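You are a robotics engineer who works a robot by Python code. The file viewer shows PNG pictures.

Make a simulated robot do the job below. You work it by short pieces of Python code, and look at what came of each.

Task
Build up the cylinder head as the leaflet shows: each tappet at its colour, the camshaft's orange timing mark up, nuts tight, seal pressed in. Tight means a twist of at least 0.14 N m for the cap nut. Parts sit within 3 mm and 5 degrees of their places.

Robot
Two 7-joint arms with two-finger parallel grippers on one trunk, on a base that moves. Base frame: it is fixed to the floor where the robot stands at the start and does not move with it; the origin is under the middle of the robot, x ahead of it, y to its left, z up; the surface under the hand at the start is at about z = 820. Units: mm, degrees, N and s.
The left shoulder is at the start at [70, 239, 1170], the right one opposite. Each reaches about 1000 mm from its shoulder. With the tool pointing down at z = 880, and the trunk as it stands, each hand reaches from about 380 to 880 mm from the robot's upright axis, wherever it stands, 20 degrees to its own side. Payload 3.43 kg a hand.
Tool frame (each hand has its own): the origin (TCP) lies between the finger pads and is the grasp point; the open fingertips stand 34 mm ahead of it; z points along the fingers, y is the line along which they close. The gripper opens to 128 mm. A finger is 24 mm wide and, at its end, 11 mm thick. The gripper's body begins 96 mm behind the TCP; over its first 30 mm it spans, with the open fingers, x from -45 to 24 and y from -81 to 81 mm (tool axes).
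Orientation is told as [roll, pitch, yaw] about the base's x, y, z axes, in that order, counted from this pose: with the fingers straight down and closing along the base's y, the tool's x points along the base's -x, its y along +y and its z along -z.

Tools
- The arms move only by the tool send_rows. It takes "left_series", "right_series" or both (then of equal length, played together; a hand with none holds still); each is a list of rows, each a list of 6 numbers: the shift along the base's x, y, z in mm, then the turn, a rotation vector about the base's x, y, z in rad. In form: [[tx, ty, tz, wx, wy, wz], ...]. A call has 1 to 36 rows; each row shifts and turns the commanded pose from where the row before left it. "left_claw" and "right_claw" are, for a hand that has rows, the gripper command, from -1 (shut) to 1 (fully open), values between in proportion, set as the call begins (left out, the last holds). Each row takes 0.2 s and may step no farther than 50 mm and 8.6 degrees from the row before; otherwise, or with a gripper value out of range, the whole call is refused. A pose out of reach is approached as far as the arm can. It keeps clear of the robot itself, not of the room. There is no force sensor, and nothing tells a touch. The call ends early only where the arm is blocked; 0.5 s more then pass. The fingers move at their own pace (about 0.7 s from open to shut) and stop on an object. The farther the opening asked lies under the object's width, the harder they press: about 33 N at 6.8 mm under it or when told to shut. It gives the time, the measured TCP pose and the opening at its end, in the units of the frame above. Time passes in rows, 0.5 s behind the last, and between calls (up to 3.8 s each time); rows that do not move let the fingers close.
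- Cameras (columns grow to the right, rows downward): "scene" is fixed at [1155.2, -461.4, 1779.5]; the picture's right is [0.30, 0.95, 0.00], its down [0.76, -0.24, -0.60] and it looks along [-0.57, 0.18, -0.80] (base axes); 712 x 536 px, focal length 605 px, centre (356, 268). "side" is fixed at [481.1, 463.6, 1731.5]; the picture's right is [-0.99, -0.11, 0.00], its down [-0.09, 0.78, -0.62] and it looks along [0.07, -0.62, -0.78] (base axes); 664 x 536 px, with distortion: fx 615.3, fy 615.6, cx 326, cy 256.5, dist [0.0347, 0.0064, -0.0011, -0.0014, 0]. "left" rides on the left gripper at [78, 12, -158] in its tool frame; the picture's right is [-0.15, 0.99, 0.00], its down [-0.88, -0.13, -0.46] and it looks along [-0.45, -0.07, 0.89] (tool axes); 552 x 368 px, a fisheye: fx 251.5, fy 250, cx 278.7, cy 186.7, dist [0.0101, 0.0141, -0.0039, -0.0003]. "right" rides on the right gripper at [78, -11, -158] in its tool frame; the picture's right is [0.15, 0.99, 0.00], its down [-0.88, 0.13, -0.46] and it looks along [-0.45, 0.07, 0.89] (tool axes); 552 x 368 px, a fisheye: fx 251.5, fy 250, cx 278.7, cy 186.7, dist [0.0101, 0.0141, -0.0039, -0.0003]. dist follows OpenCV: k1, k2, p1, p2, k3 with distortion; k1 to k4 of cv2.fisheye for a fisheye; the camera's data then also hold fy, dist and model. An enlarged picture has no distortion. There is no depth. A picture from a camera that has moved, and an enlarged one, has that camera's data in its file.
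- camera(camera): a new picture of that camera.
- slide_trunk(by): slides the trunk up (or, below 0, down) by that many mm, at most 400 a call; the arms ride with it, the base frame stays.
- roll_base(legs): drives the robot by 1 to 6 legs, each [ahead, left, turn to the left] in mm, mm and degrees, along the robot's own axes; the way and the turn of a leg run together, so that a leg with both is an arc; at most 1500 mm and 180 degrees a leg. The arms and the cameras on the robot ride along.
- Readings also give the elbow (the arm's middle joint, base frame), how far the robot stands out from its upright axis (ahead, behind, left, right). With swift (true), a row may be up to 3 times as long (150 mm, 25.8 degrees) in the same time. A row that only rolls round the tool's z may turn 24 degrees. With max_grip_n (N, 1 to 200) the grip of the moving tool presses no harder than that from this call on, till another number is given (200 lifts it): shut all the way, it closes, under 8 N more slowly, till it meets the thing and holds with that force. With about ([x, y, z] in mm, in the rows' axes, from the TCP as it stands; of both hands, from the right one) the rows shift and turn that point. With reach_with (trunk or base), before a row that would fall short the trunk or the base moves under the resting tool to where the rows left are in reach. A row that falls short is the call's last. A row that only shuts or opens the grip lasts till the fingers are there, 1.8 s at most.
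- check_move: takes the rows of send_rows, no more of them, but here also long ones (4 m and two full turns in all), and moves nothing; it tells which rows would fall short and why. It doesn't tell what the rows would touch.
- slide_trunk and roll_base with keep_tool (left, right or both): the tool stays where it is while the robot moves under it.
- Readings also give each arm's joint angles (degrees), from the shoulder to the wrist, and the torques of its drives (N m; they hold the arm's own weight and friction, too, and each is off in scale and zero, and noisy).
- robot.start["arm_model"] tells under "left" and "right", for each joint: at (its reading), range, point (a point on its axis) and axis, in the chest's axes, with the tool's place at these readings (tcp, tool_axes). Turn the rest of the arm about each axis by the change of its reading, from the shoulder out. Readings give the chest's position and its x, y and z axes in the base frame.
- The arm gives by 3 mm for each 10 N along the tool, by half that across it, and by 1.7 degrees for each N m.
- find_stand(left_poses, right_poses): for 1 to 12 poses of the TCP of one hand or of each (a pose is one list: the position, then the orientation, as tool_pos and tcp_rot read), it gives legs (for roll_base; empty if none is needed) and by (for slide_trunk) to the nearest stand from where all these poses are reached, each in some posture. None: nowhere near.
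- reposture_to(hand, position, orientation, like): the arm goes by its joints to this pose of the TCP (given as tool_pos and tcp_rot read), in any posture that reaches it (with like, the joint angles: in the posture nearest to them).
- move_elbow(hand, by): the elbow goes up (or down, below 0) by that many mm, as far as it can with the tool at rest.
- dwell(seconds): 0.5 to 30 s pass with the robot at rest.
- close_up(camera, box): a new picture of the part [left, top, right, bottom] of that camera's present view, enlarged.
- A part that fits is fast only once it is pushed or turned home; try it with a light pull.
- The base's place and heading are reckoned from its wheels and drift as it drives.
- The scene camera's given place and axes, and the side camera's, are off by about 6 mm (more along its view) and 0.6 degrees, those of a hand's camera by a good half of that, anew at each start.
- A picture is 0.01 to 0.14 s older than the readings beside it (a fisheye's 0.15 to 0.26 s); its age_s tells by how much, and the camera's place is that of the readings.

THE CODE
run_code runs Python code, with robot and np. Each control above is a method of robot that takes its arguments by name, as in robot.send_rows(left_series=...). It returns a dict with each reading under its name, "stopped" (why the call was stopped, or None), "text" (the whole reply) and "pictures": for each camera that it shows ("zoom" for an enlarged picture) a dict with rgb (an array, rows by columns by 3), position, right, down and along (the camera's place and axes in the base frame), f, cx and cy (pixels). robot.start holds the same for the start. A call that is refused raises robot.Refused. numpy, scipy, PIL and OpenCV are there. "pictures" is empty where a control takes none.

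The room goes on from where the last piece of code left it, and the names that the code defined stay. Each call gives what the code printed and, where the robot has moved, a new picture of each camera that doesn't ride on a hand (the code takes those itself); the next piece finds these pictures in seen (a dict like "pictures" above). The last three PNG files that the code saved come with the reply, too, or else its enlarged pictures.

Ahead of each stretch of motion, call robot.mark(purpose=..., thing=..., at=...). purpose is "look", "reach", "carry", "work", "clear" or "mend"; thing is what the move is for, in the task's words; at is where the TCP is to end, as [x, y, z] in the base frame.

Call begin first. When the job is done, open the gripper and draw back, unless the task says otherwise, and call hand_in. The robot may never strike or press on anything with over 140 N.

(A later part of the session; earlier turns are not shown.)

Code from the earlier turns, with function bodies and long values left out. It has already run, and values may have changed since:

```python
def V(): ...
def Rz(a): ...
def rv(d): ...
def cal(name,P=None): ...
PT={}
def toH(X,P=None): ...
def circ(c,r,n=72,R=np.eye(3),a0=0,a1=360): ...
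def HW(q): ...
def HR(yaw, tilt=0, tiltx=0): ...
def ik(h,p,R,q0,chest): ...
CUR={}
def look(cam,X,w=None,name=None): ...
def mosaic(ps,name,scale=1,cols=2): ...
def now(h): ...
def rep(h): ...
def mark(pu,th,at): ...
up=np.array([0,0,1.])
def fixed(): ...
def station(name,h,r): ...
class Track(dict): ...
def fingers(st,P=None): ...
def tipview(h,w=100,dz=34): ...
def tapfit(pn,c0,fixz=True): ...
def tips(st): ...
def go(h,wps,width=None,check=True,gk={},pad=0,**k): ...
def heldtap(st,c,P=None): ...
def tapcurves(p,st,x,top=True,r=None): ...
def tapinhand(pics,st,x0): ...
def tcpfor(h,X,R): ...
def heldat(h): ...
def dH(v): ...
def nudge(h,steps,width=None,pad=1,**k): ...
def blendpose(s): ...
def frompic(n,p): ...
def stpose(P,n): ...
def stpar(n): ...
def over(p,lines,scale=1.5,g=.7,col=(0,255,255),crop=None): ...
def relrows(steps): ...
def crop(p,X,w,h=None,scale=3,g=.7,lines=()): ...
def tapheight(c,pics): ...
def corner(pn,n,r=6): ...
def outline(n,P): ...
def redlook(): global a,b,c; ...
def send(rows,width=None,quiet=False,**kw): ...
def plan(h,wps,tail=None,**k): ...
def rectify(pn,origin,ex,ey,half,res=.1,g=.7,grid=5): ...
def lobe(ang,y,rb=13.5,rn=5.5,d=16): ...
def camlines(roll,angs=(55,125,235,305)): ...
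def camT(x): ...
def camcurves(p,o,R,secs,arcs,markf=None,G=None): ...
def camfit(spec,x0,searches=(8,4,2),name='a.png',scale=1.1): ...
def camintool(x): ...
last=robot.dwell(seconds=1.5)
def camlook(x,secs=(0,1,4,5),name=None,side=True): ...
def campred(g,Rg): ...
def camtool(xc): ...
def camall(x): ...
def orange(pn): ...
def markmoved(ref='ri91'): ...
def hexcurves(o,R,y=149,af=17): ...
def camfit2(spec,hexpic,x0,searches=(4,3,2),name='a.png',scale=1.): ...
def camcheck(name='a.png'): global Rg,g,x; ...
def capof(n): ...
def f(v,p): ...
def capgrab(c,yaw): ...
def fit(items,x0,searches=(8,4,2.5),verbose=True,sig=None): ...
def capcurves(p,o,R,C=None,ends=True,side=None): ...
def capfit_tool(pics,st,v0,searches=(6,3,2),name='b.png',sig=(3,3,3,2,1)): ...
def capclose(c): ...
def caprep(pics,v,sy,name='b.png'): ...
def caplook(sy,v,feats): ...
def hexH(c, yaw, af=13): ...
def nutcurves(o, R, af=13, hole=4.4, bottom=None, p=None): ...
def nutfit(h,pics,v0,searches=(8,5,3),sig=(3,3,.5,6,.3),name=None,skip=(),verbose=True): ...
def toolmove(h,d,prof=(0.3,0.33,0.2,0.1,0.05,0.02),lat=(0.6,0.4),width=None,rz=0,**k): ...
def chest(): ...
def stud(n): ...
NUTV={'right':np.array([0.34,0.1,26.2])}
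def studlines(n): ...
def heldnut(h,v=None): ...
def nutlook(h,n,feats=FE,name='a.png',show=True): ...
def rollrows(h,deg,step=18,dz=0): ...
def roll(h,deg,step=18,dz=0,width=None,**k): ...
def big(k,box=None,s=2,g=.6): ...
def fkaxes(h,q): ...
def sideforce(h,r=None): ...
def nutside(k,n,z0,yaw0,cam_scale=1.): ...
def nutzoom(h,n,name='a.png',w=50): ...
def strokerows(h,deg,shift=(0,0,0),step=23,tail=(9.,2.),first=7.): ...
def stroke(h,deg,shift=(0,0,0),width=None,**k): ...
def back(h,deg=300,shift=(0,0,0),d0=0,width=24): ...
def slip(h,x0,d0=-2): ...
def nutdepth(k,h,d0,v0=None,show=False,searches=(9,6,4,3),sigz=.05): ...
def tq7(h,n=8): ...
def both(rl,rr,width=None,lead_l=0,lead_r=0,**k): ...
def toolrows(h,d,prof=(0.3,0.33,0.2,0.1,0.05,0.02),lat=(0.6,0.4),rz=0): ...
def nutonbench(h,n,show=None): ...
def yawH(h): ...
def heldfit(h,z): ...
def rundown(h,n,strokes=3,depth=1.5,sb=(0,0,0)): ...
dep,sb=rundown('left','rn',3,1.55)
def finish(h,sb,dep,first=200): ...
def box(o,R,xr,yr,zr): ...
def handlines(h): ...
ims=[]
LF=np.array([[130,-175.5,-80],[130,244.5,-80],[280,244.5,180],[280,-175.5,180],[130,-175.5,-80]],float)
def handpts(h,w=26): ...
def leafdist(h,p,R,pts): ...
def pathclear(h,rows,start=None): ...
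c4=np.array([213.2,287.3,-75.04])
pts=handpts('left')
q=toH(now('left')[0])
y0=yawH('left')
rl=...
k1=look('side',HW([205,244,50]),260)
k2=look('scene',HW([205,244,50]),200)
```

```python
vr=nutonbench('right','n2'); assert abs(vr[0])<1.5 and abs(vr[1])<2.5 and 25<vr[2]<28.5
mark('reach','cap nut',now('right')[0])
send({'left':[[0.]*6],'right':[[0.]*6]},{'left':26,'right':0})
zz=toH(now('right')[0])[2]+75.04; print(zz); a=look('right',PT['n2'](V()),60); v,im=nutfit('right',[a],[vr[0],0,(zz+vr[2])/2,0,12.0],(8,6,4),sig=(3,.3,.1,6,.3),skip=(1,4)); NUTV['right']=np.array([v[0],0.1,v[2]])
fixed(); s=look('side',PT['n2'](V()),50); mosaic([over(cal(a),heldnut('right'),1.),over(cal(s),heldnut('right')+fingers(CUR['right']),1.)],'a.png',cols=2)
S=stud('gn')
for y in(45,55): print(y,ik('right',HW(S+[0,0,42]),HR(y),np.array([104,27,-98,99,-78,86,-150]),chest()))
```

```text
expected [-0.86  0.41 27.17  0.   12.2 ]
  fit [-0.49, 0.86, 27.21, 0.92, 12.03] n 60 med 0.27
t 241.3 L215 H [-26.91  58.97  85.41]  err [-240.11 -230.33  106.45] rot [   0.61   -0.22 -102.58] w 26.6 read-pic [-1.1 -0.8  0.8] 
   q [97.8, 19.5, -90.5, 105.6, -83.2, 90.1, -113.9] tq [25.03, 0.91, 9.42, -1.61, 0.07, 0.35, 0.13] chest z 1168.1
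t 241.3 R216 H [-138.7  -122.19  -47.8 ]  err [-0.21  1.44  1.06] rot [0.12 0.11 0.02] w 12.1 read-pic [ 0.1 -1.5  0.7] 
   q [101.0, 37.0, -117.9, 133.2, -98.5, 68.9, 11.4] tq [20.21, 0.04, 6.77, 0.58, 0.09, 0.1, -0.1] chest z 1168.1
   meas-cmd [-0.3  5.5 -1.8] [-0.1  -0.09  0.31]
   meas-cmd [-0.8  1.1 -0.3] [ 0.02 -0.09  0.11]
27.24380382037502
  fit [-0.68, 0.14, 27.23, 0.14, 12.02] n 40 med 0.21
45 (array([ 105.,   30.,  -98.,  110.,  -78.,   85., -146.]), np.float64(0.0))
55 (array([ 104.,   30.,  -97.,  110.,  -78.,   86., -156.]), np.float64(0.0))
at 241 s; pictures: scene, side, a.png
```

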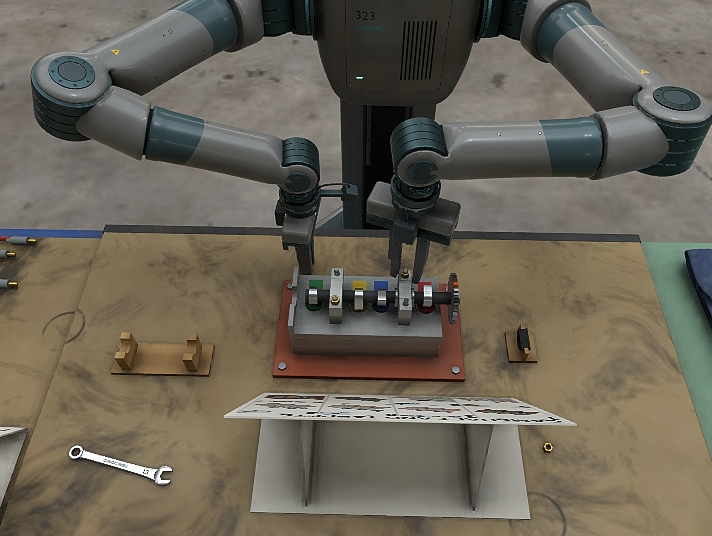

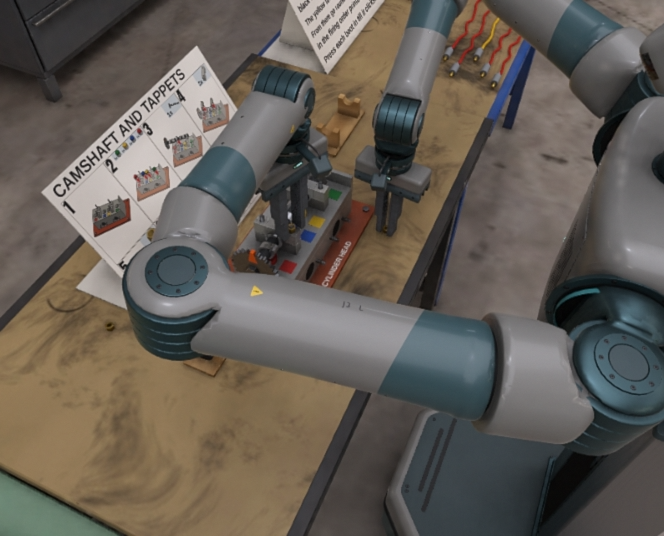

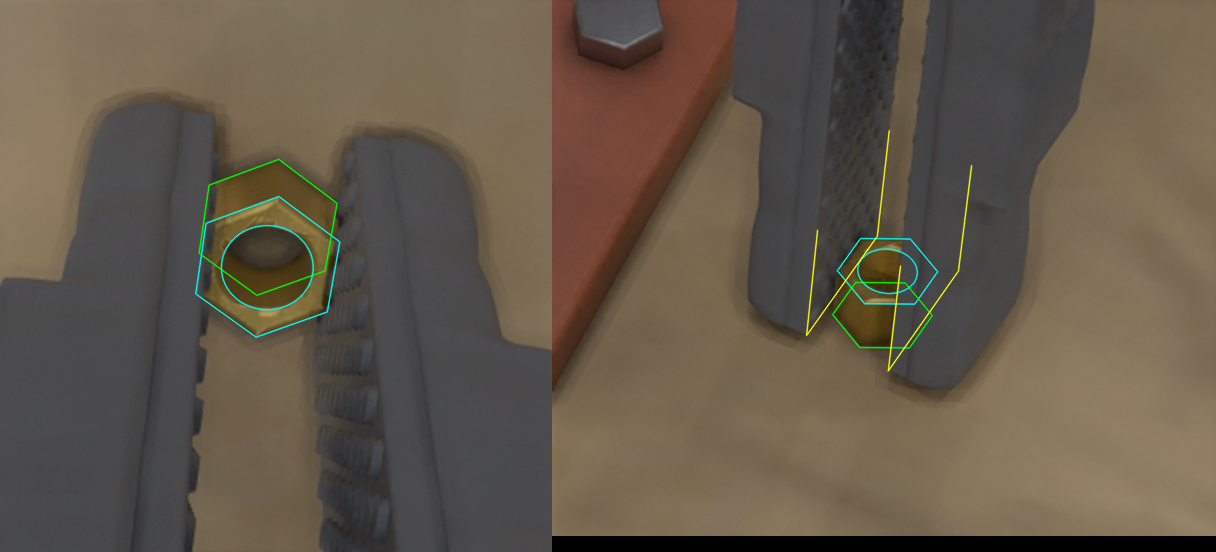

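```python
q=toH(now('left')[0]); y0=yawH('left')
rl=plan('left',[(HW(q+[0,0,24]),None,8),(HW(q+[8,25,52]),HR(y0+12),25),(HW([90,275,135]),HR(55)),(HW(c4+[-20,36,130]),HR(82.8)),(HW(c4+[0,2,54]),HR(82.8))],tail=(5,3,1.5,.5))
cl,mn=pathclear('left',rl); print(len(rl),cl); assert mn>14
Rt=HR(52); T=HW(S+[0,0,16.5])-Rt@NUTV['right']; q=toH(now('right')[0]); y1=yawH('right')
rr=plan('right',[(HW(q+[0,0,25]),None,10),(HW(q+[0,0,125]),HR(y1+45)),(HW([-85,-92,145]),HR(10)),(T+up*26,Rt,20),(T,Rt)],tail=(5,3,1.5,.5)); print(len(rr))
mark('carry','cap nut',T-up*14)
r=both(rl,rr)
d=nutlook('right','gn',['sq_g','bolt_gn','bolt_gf','stud_gf','stud_rf','stud_rn'])
p,R=now('left'); PT['n4b']=lambda P:HW(c4); vl=nutonbench('left','n4b'); i1=nutonbench.im
k1=look('side',HW([215,270,60]),200); k2=look('scene',HW([215,270,60]),160)
mosaic([i1]+[over(cal(k),[np.array([HW(x) for x in LF])],1.) for k in(k1,k2)],'b.png',cols=3)
```

```text
21 [190. 200. 204. 198. 184. 169. 154. 140. 127. 112.  96.  74.  49.  42.
  34.  23.  19.  18.  17.  17.  16.]
26
t 247.2 L217 H [210.92 287.67 -22.16]  err [-2.28 -1.63 -1.12] rot [ 0.16  0.08 -0.38] w 26.6 read-pic [-0.9  0.  -1.9] 
   q [89.0, 24.7, -96.7, 55.4, -87.0, 83.5, -67.0] tq [29.06, 1.15, 8.53, 0.18, -0.03, 0.18, 0.11] chest z 1168.6
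t 247.2 R218 H [-27.93 -58.91 104.8 ]  err [ 0.39 -1.37  0.09] rot [-0.21 -0.3   0.17] w 12.1 read-pic [-0.2  1.1  0.6] 
   q [105.8, 29.5, -98.0, 110.9, -77.8, 85.1, -152.3] tq [24.78, -0.47, 9.45, -1.58, 0.12, -0.03, -0.01] chest z 1168.6
   meas-cmd [-2.6  3.9 -2.6] [ 0.29 -0.06 -0.09]
   meas-cmd [-0.  -0.3 -0.5] [-0.09 -0.14  0.24]
ri273 sq_g(-2.1,-0.9|1.00) bolt_gf(-2.7,-1.1|0.50)! stud_gf(-2.5,-0.5|0.69)
rms 0.44 of 435 outliers [('L_cam', 'tb', [-1.1, 2.4]), ('le108', 'n2', [1.7, 2.9])]
   ri273 2 rms 0.17
t 247.2 R218 H [-28.48 -58.3  104.71]  err [-0.1  -0.71  0.07] rot [-0.18 -0.28  0.18] w 12.1 read-pic [-0.2  1.1  0.6] 
   q [105.8, 29.5, -98.0, 110.9, -77.8, 85.1, -152.3] tq [24.78, -0.47, 9.45, -1.58, 0.12, -0.03, -0.01] chest z 1168.6
nut bottom - stud top [ 0.02 -0.87  6.49] tool z in H (deg) [ 0.28 -0.18]
   expected [ 0.2  -2.4  52.88  0.   12.2 ]
  fit [-0.57, -3.26, 52.85, 0.3, 12.32] n 28 med 0.37
at 247 s; pictures: scene, side, a.png, b.png
```

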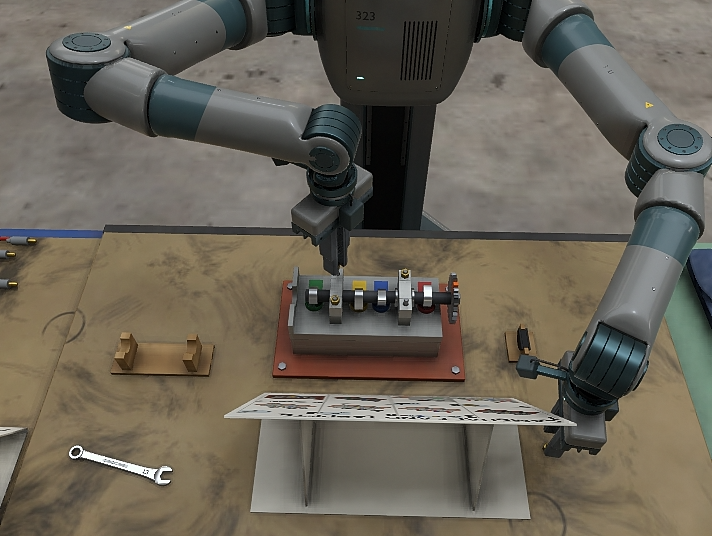

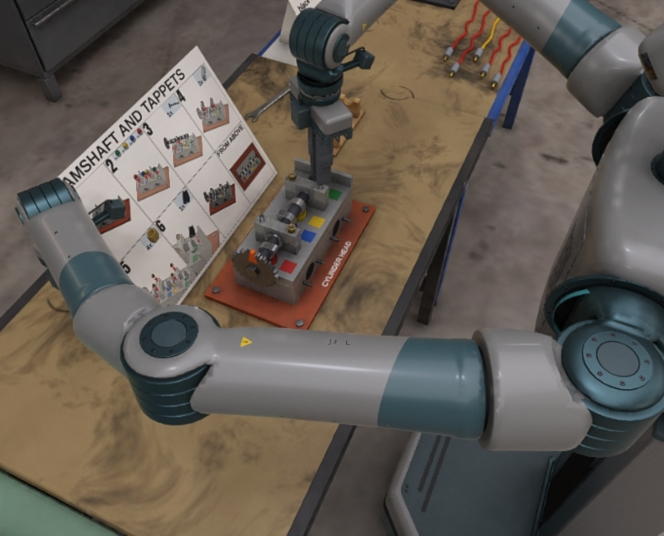

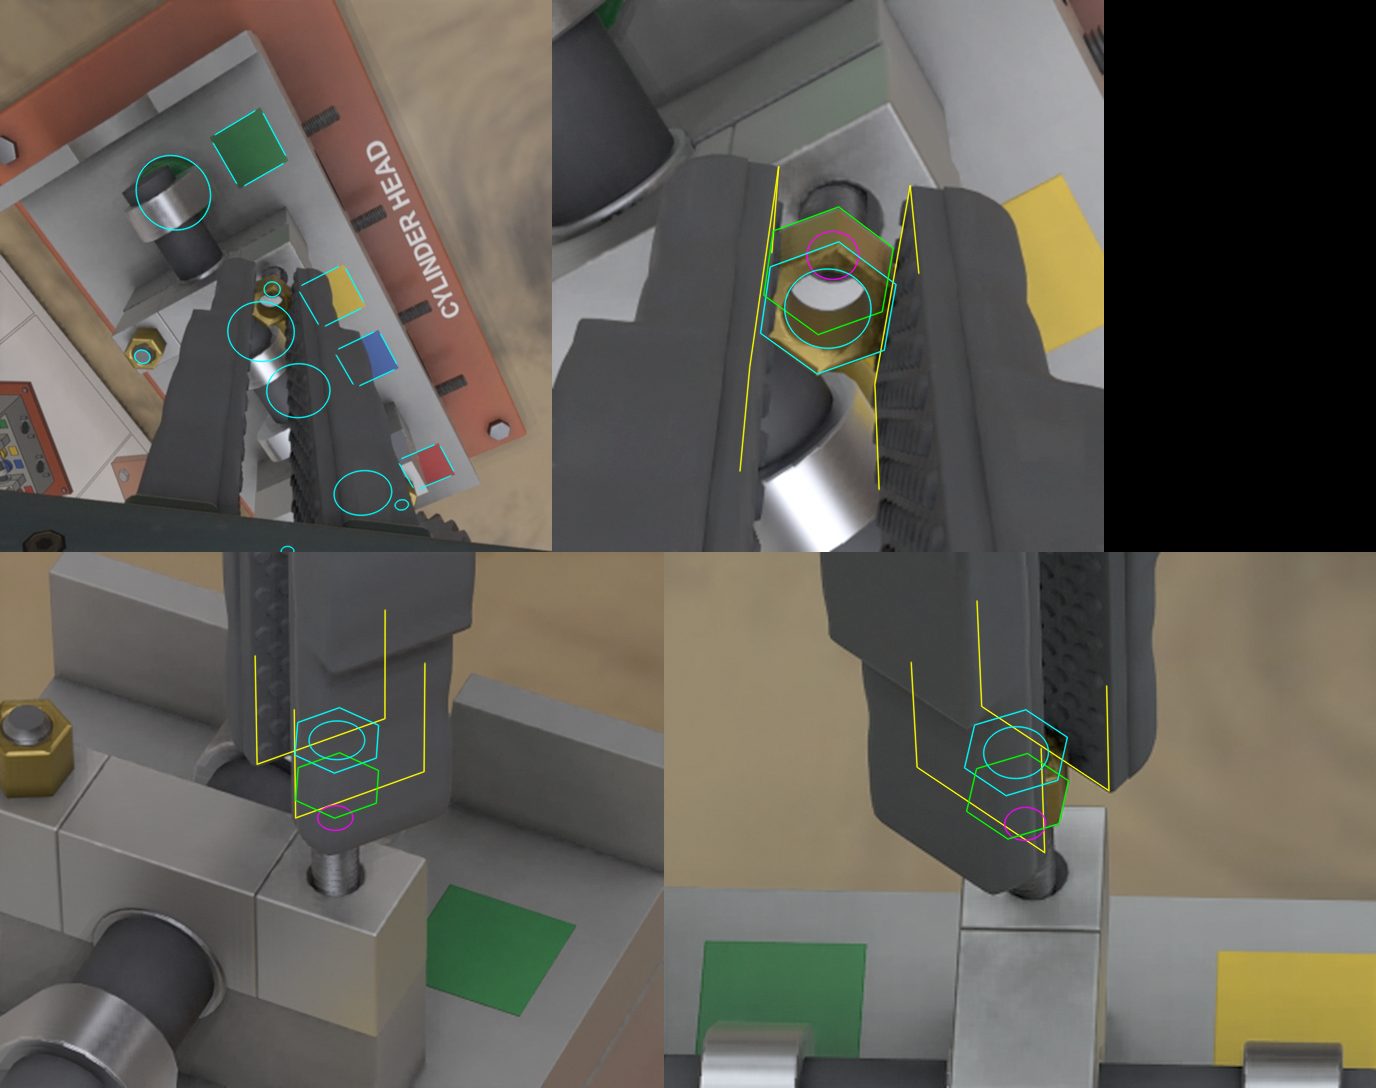

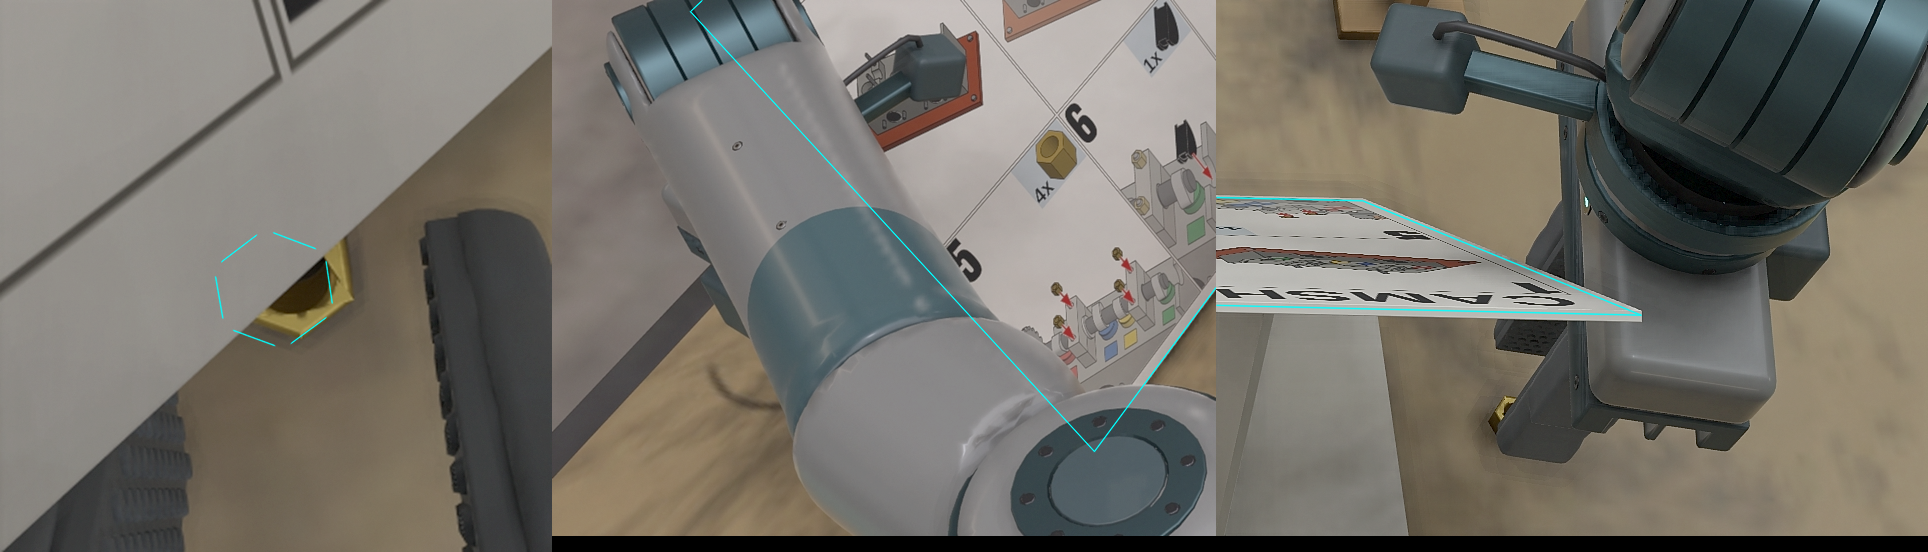

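```python
r=nudge('right',[(0.05,0.5,-2.6),(0,0,-2.3),(0,0,-0.9)],pad=0)
d=nutlook('right','gn',['sq_g','bolt_gf','stud_gf'])
```

```text
t 247.9 R220 H [-27.91 -57.71  99.79]  err [0.52 0.09 0.89] rot [ 0.01  0.07 -0.04] w 12.1 read-pic [ 0.9 -0.3 -0.5] 
   q [105.3, 29.5, -98.2, 111.0, -78.4, 84.8, -152.2] tq [24.42, -1.08, 8.72, -1.08, 0.08, -0.06, -0.09] chest z 1168.6
   meas-cmd [0.  0.4 0.3] [-0.06 -0.05  0.2 ]
ri280 sq_g(-0.0,0.9|1.00) bolt_gf(0.2,0.2|0.48)! stud_gf(0.4,0.1|0.75)
rms 0.44 of 437 outliers [('L_cam', 'tb', [-1.1, 2.4]), ('le108', 'n2', [1.7, 2.9])]
   ri280 2 rms 0.33
t 247.9 R220 H [-28.   -57.92 100.05]  err [ 0.42 -0.15  1.13] rot [-0.02  0.08 -0.05] w 12.1 read-pic [ 0.9 -0.3 -0.5] 
   q [105.3, 29.5, -98.2, 111.0, -78.4, 84.8, -152.2] tq [24.42, -1.08, 8.72, -1.08, 0.08, -0.06, -0.09] chest z 1168.6
nut bottom - stud top [ 0.45 -0.5   1.85] tool z in H (deg) [ 0.2 -0.2]
at 248 s; pictures: scene, side, a.png
```

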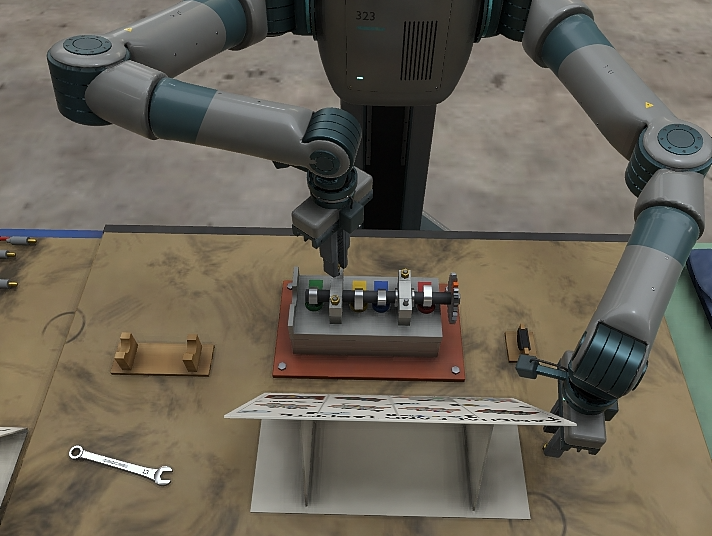

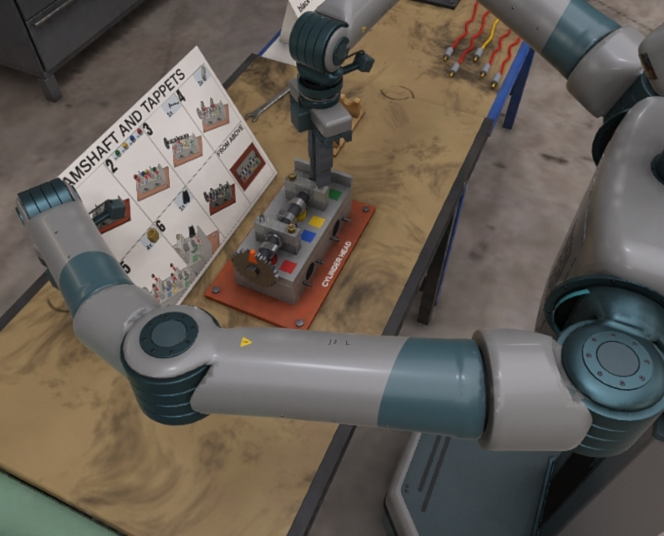

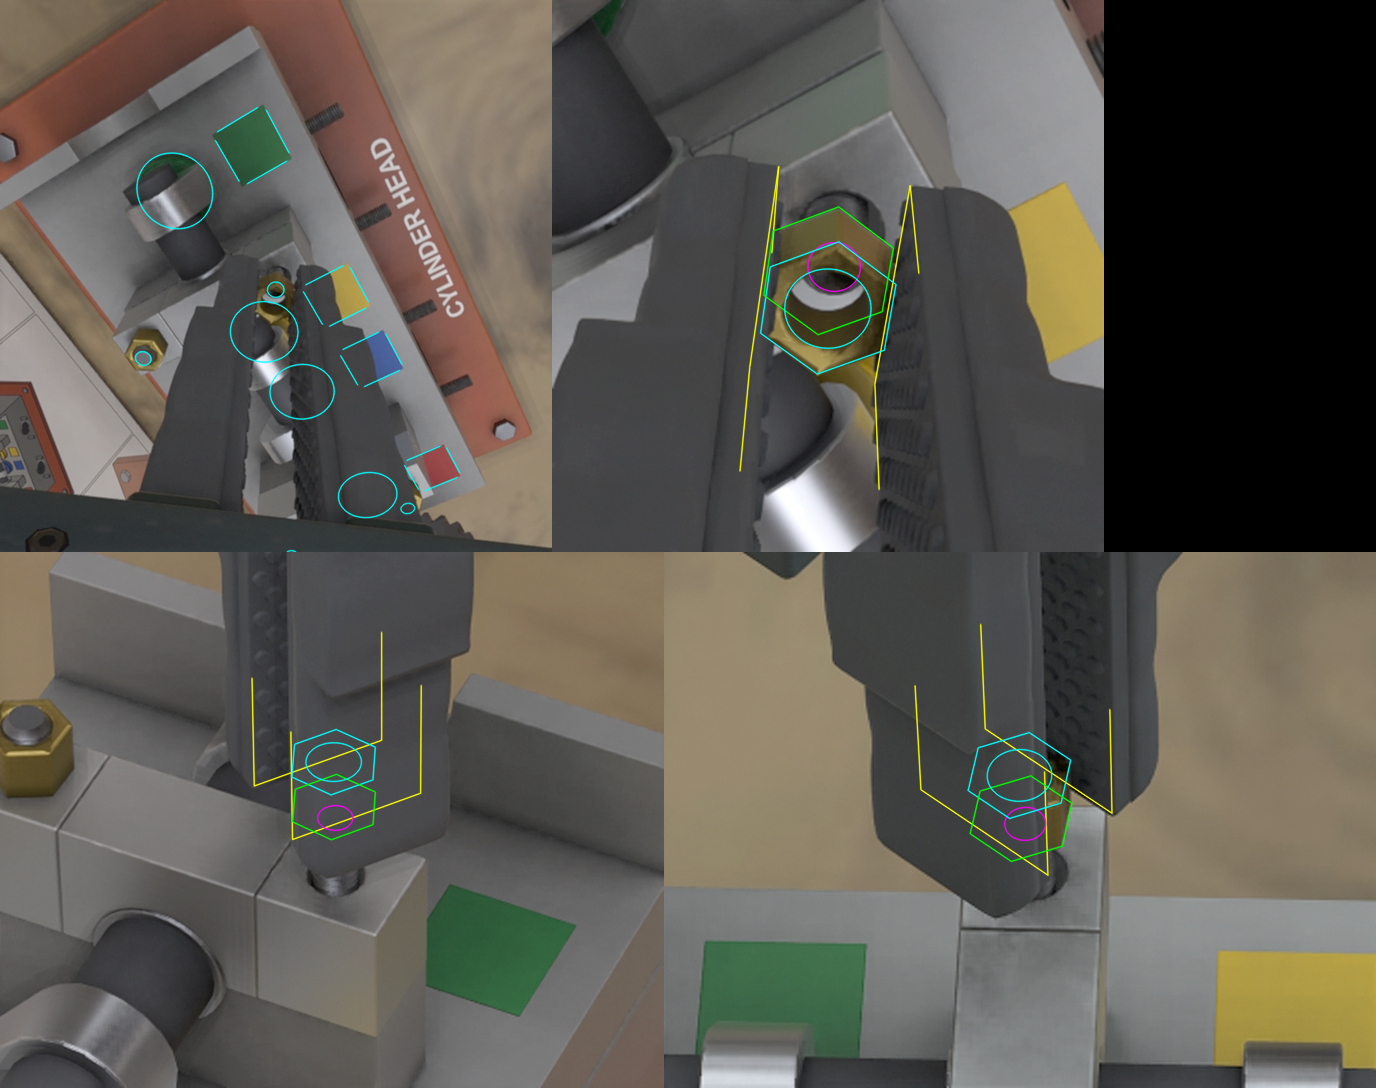

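```python
r=nudge('right',[(-0.1,0.3,-1.6),(0,0,-2.2),(0,0,-2.8),(0,0,-2.4),(0,0,-1.3),(0,0,-0.6)],pad=0)
d=nutlook('right','gn',['sq_g','bolt_gf','stud_gf']); print(sideforce('right')[0].round(1))
x,m,im=nutdepth(nutlook.pics[1],'right',2.4,[-.6,0,27.2,0]); print(x.round(2),m)
```

```text
t 249.3 R222 H [-28.39 -58.11  92.16]  err [-0.29 -0.49  3.  ] rot [ 0.05 -0.06  0.06] w 12.1 read-pic [ 1.5 -0.5 -0.2] 
   q [104.4, 29.5, -98.5, 111.2, -79.3, 84.3, -152.0] tq [20.67, -0.84, 6.76, -1.19, -0.05, 0.31, -0.15] chest z 1169.4
   meas-cmd [-0.4 -0.3  3.6] [-0.02 -0.1   0.26]
ri284 sq_g(-1.2,-0.9|1.00) stud_gf(-2.0,0.3|0.75)
rms 0.44 of 439 outliers [('L_cam', 'tb', [-1.1, 2.4]), ('le108', 'n2', [1.7, 2.9])]
   ri284 2 rms 0.47
t 249.3 R222 H [-28.69 -57.67  91.68]  err [-0.56  0.01  2.59] rot [ 0.09 -0.06  0.07] w 12.1 read-pic [ 1.5 -0.5 -0.2] 
   q [104.4, 29.5, -98.5, 111.2, -79.3, 84.3, -152.0] tq [20.67, -0.84, 6.76, -1.19, -0.05, 0.31, -0.15] chest z 1169.4
nut bottom - stud top [-0.2  -0.19 -6.54] tool z in H (deg) [ 0.27 -0.11]
[-0.2  1.2]
[-0.74  0.11 27.2  -0.16  2.36] 0.6678617514959907
at 249 s; pictures: scene, side, a.png
```

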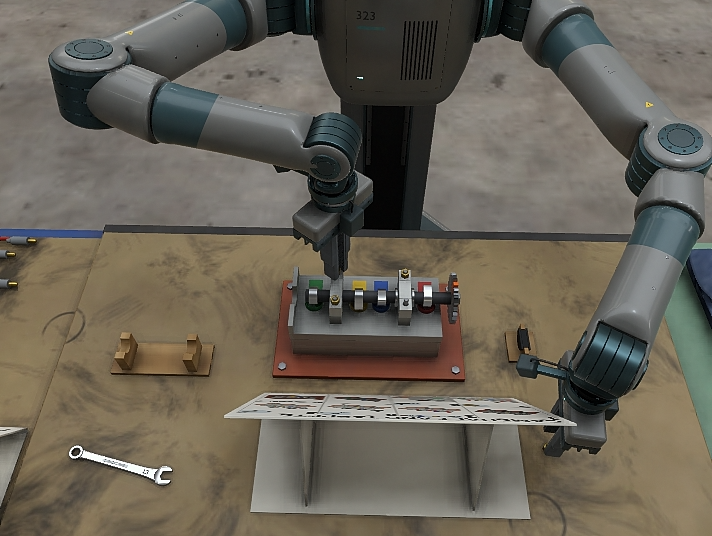

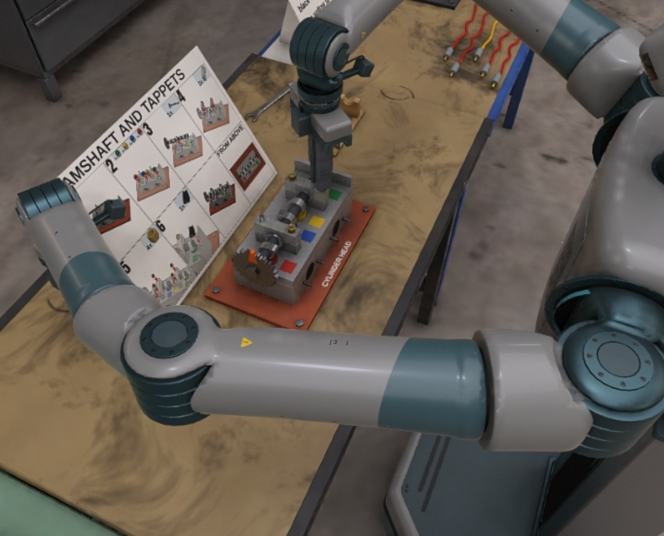

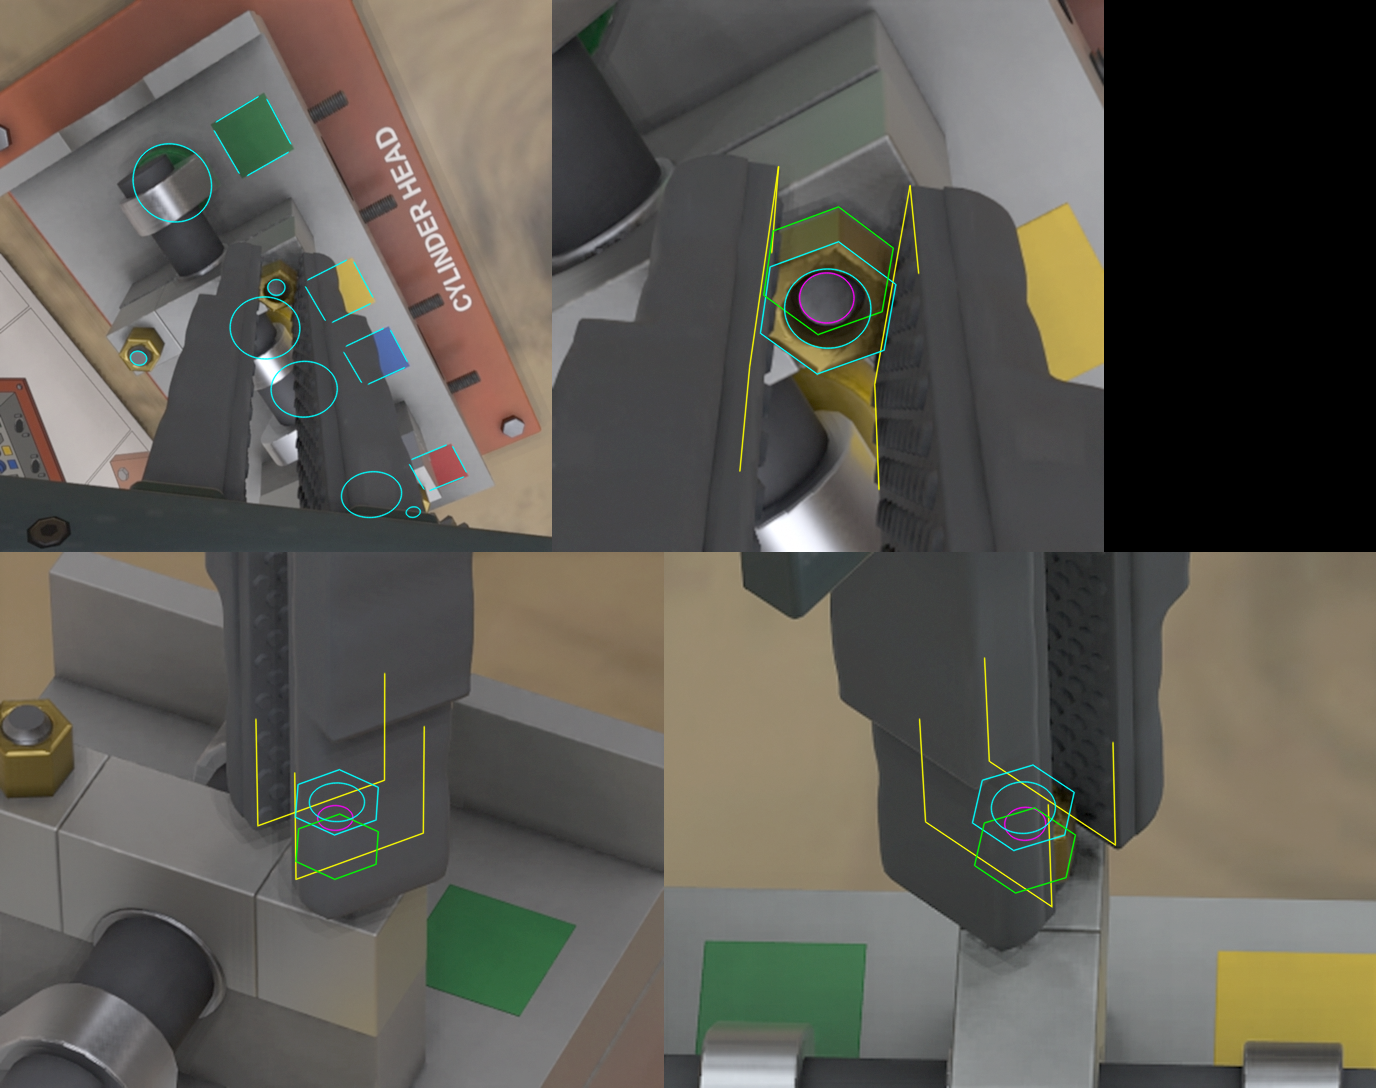

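```python
print(robot.check_move(right_series=strokerows('right',310,(.45,.55,1.2)))['text'], last["right joints allow a turn about the tool's z of"])
mark('work','cap nut',now('right')[0]-up*5)
r=stroke('right',310,(0.45,0.55,1.2))
b=nutzoom('right','gn'); x,m,im=nutdepth(b,'right',1.4,[-.7,0,27.2,0]); print(x.round(2),m)
```

```text
every row is in reach [350.0, -20.0]
t 253.0 R224 H [-27.76 -56.34  90.36]  err [ 0.48  0.77 -2.52] rot [ 0.23 -0.03 -0.41] w 12.1 read-pic [-1.5 -0.3  0.7] 
   q [127.7, 19.8, -130.9, 111.3, -61.6, 56.6, 147.9] tq [22.55, -0.7, 5.64, -2.97, -0.13, 0.38, 0.04] chest z 1169.5
   meas-cmd [-0.1  0.7  0.6] [ 0.19 -0.15 -0.08]
   side force [-0.3  1.6] None [40.0, -330.0]
[-0.75  0.07 27.2  -0.29  1.28] 0.2785910300307318
at 253 s; pictures: scene, side, a.png
```

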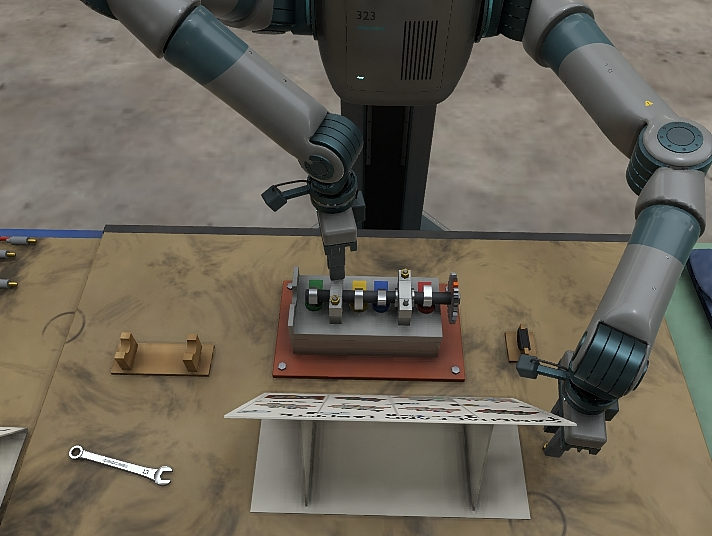

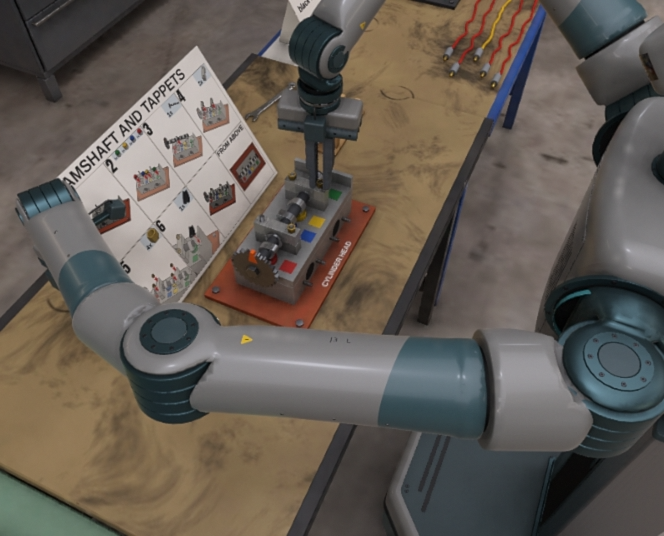

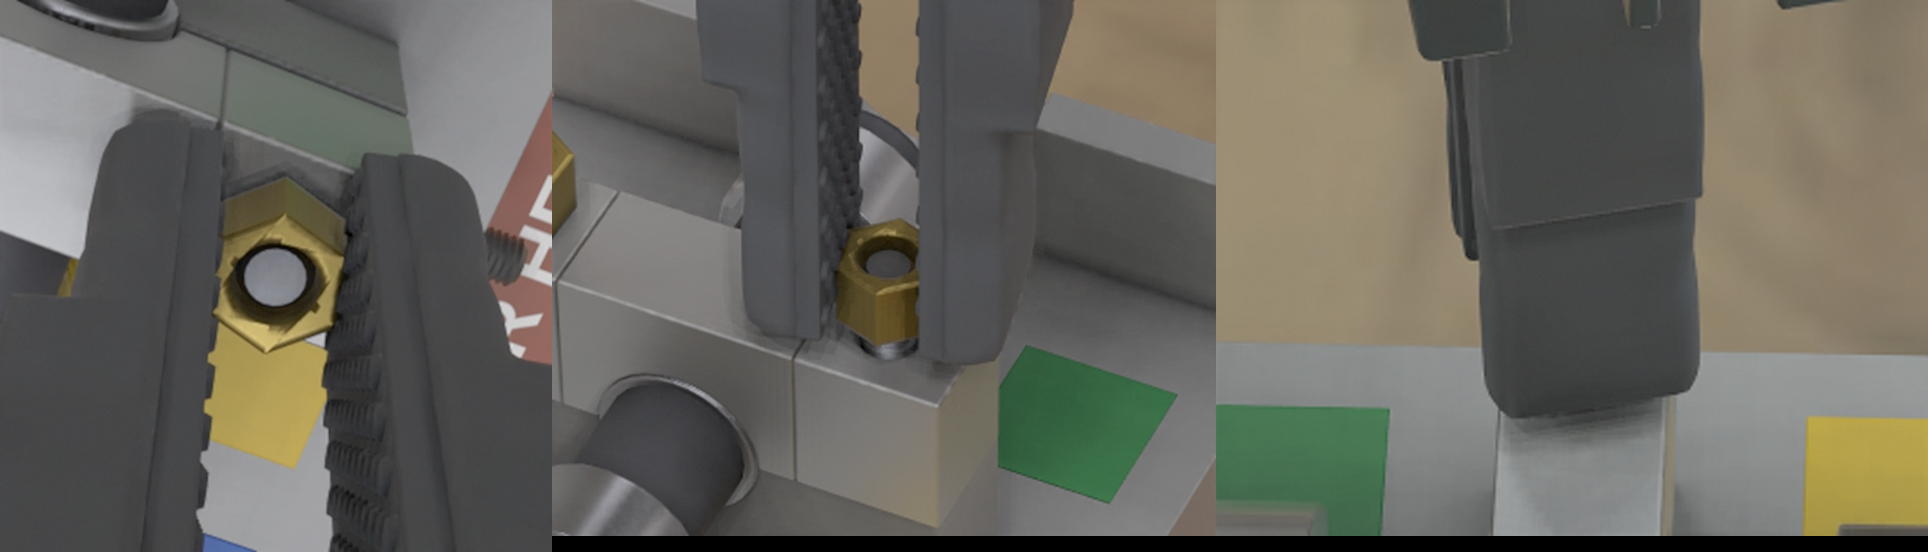

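```python
dep,sb=rundown('right','gn',3,1.55,(0.4,0,0))
```

```text
t 257.2 R226 H [-27.9  -57.09  89.78]  err [-0.54 -0.75 -0.58] rot [-0.02  0.23  0.59] w 24.2 read-pic [-0.3  1.   0.7] 
   q [104.2, 29.5, -98.7, 111.0, -79.3, 84.0, -142.4] tq [24.73, -1.37, 9.89, -1.3, 0.1, 0.02, -0.1] chest z 1170.2
   meas-cmd [-0.7  0.1  0. ] [0.21 0.1  0.44]
   side force [0.2 0. ] None [340.0, -30.0]
   nut in tool [-0.19  0.3  26.5  -0.28  1.28] 1.3
   nut top in tool by pose 27.2
t 261.4 R228 H [-28.27 -57.    87.67]  err [ 0.04  0.09 -1.11] rot [ 0.04  0.3  -0.38] w 12.0 read-pic [-0.7 -1.6  0.9] 
   q [126.5, 20.3, -129.7, 110.9, -62.2, 57.7, 148.1] tq [22.81, -0.51, 5.89, -3.37, 0.01, 0.51, -0.08] chest z 1169.3
   meas-cmd [-0.6  0.  -1.1] [0.21 0.39 0.12]
   side force [0.5 1.9] None [40.0, -330.0]
   after [-0.08  0.08 26.5  -0.37  0.29] 1.03
   next shift [ 0.37  0.17 -0.42]
t 265.6 R230 H [-26.3  -57.18  88.24]  err [ 1.6  -0.35  0.99] rot [-0.05 -0.28  0.26] w 24.2 read-pic [ 0.1 -0.4  1.4] 
   q [104.4, 29.4, -99.0, 110.8, -79.1, 83.8, -142.5] tq [24.64, -0.04, 9.71, -1.57, 0.07, 0.09, -0.07] chest z 1167.3
   meas-cmd [ 0.9 -0.2 -0.1] [0.2  0.13 0.33]
   side force [0.1 0.3] None [340.0, -30.0]
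   nut in tool [ 0.2   0.9  26.5  -0.92  0.22] 0.97
   nut top in tool by pose 26.7
t 269.8 R232 H [-28.98 -55.72  87.3 ]  err [-2.31  1.63  0.06] rot [-0.08  0.18 -0.02] w 12.1 read-pic [-0.4  0.3  0.4] 
   q [126.0, 20.5, -129.0, 111.1, -63.1, 58.3, 148.7] tq [24.47, 0.33, 7.18, -3.05, 0.01, 0.58, 0.03] chest z 1168.6
   meas-cmd [-1.3  1.3 -0. ] [0.08 0.29 0.36]
   side force [0.5 2.1] None [40.0, -330.0]
   after [ 0.32  0.12 26.5  -0.34  0.23] 0.52
   next shift [-0.01  0.44 -0.14]
t 274.0 R234 H [-28.03 -57.04  85.97]  err [ 0.96 -1.75 -1.19] rot [ 0.04 -0.08  0.04] w 24.1 read-pic [-0.1 -0.6  0.9] 
   q [104.0, 29.5, -98.9, 111.1, -79.4, 83.8, -142.2] tq [24.62, -1.09, 9.61, -1.35, 0.05, 0.15, -0.06] chest z 1169.0
   meas-cmd [-0.4 -0.3 -1.2] [0.16 0.23 0.34]
   side force [0.1 0.6] None [330.0, -30.0]
   nut in tool [-0.8  -0.05 26.5  -0.72 -0.75] 1.02
   nut top in tool by pose 25.5
t 278.1 R236 H [-27.88 -56.69  84.94]  err [ 0.14  0.78 -0.03] rot [ 0.05  0.04 -0.07] w 11.9 read-pic [-1.  -1.2  0.5] 
   q [125.5, 20.9, -128.7, 111.1, -63.6, 58.5, 148.9] tq [24.18, -0.06, 6.99, -4.45, 0.0, 0.44, 0.0] chest z 1169.2
   meas-cmd [-0.2  0.3 -1.3] [0.17 0.25 0.33]
   side force [0.3 1.6] None [30.0, -330.0]
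   after [-0.91  0.12 26.5  -0.28 -0.79] 0.93
   next shift [0.3  0.69 0.42]
at 278 s; pictures: scene, side, b.png
```

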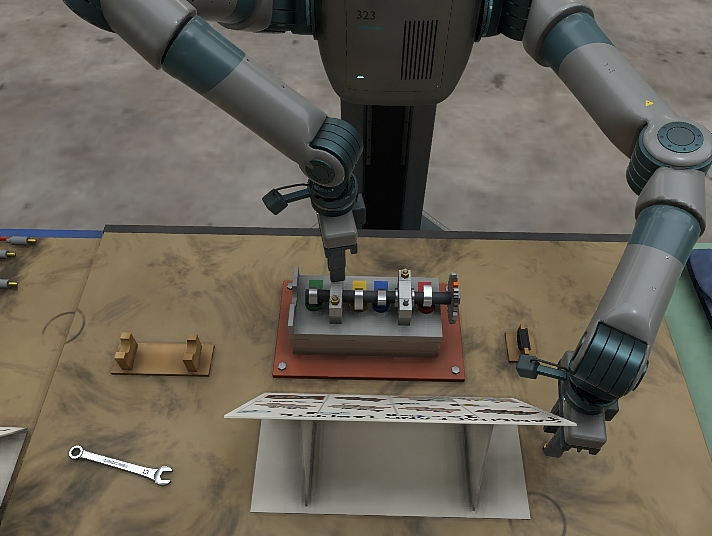

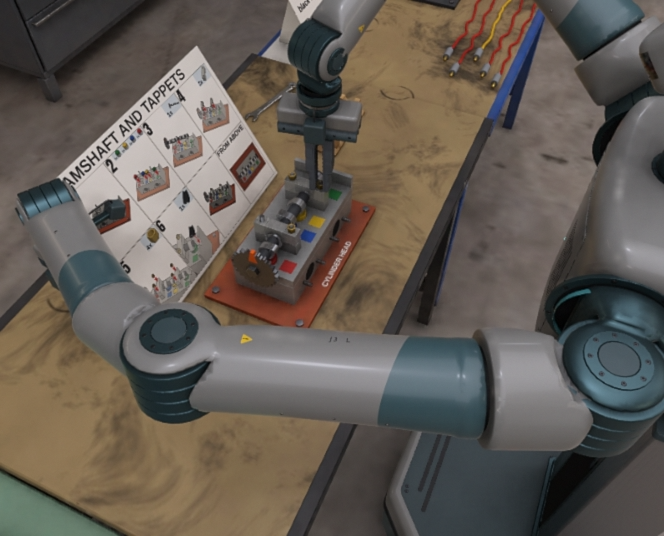

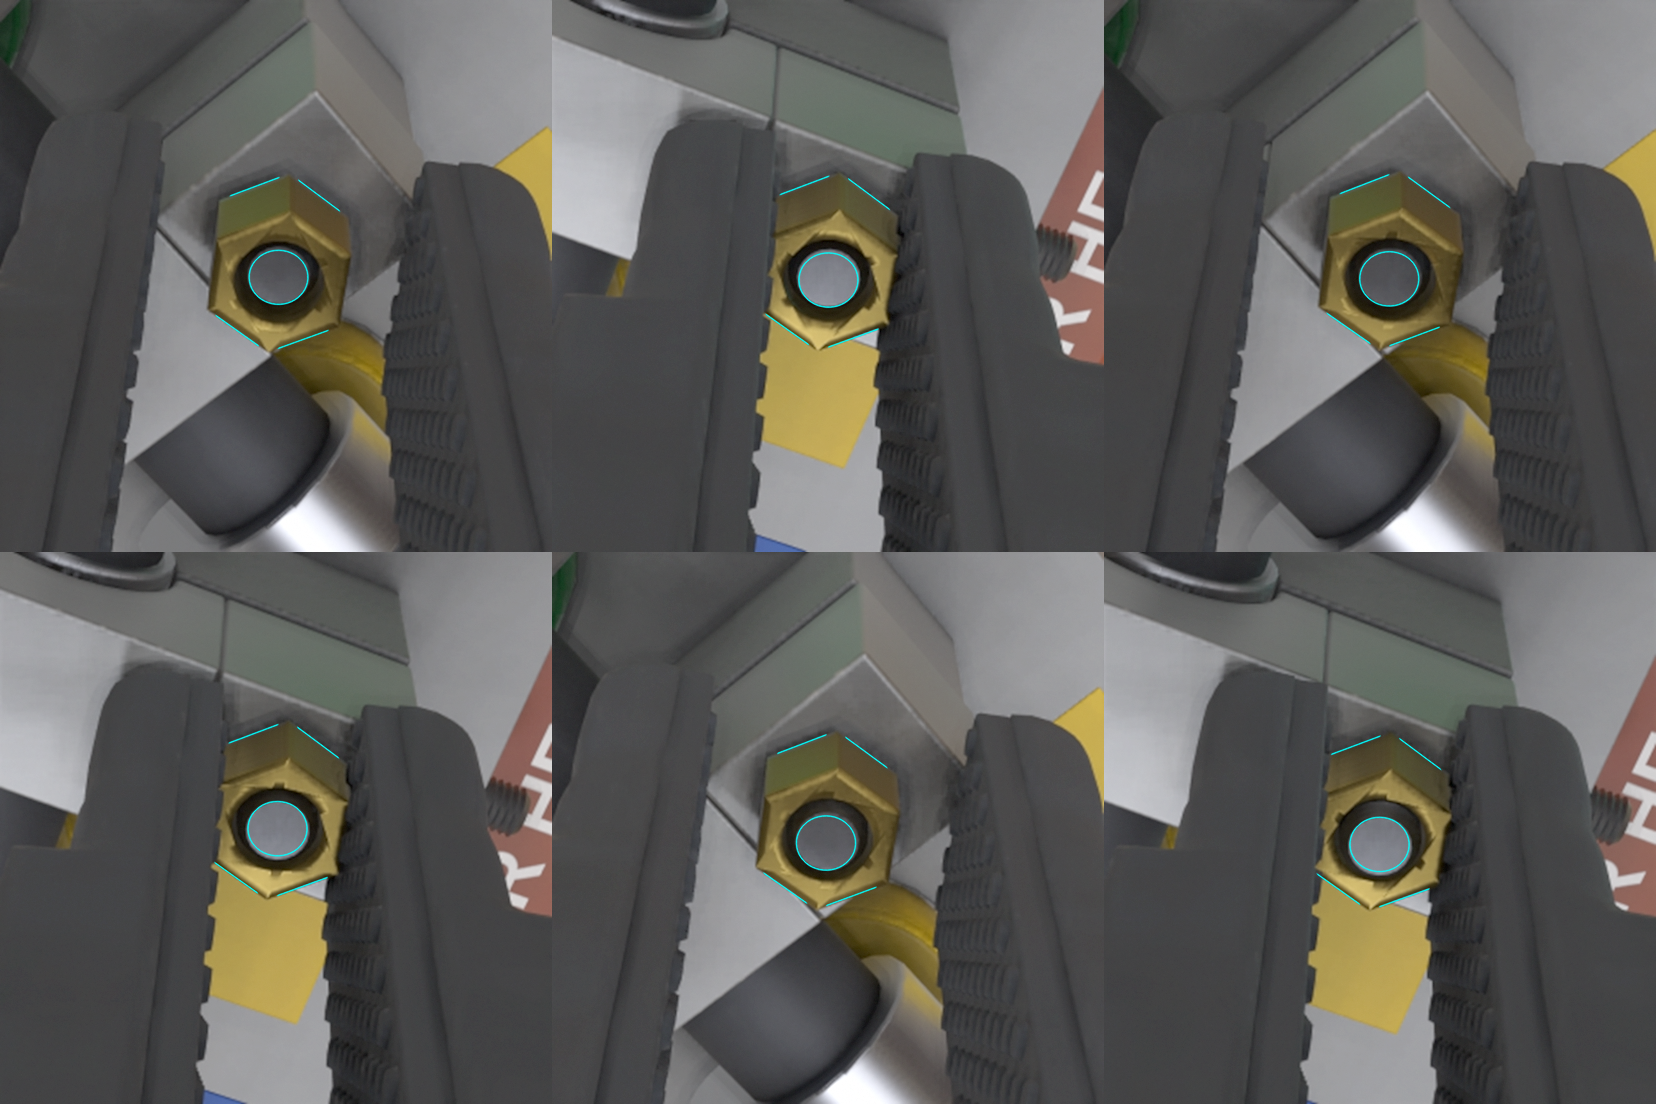

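```python
x=finish('right',np.array([0.2,0.4,0.7]),dep)
```

```text
t 282.3 R238 H [-28.84 -58.06  86.26]  err [-1.16 -1.77  0.62] rot [-0.01  0.01  0.09] w 24.3 read-pic [0.5 0.2 1.1] 
   q [103.4, 29.7, -98.4, 111.4, -79.9, 84.0, -142.0] tq [24.58, -0.76, 9.08, -1.54, 0.18, 0.14, -0.11] chest z 1171.6
   meas-cmd [-1.5 -1.3 -0.7] [0.2  0.28 0.36]
   side force [0.6 0.4] None [330.0, -30.0]
   nut in tool [ 0.92 -0.65 26.5  -3.77 -3.14] 1.33
   nut top in tool by pose 26.8
t 285.7 R240 H [-27.23 -56.3   85.83]  err [1.81 2.16 0.07] rot [-0.19 -0.54 -0.15] w 12.3 read-pic [-1.1 -1.5  0.6] 
   q [115.6, 26.4, -114.3, 111.4, -72.9, 71.0, 55.0] tq [24.47, 0.26, 7.65, -0.32, 0.75, 1.25, 0.0] chest z 1168.8
   meas-cmd [ 0.4  0.8 -0.6] [-0.01 -0.27  0.24]
   side force [3.7 4. ] None [130.0, -230.0]
   nut in tool [ 1.54  0.73 26.3   2.44 -4.71] 1.32 w 12.3 j7 tq 0.0
t 287.9 R242 H [-27.98 -56.86  84.58]  err [-0.75 -0.56 -1.26] rot [0.18 0.48 0.4 ] w 13.5 read-pic [ 0.7 -0.2  0.5] 
   q [120.5, 24.0, -121.5, 111.2, -68.7, 64.8, 114.0] tq [25.01, -0.19, 7.22, -3.39, -0.09, 0.36, 0.22] chest z 1170.6
   meas-cmd [-0.3  0.2 -1.8] [0.16 0.2  0.65]
   side force [-0.2  1.5] None [70.0, -290.0]
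   nut in tool [ 1.56 -0.1  26.3  -9.23 -2.06] 1.08 w 13.5 j7 tq 0.22
turned 262
at 288 s; pictures: scene, side, b.png
```

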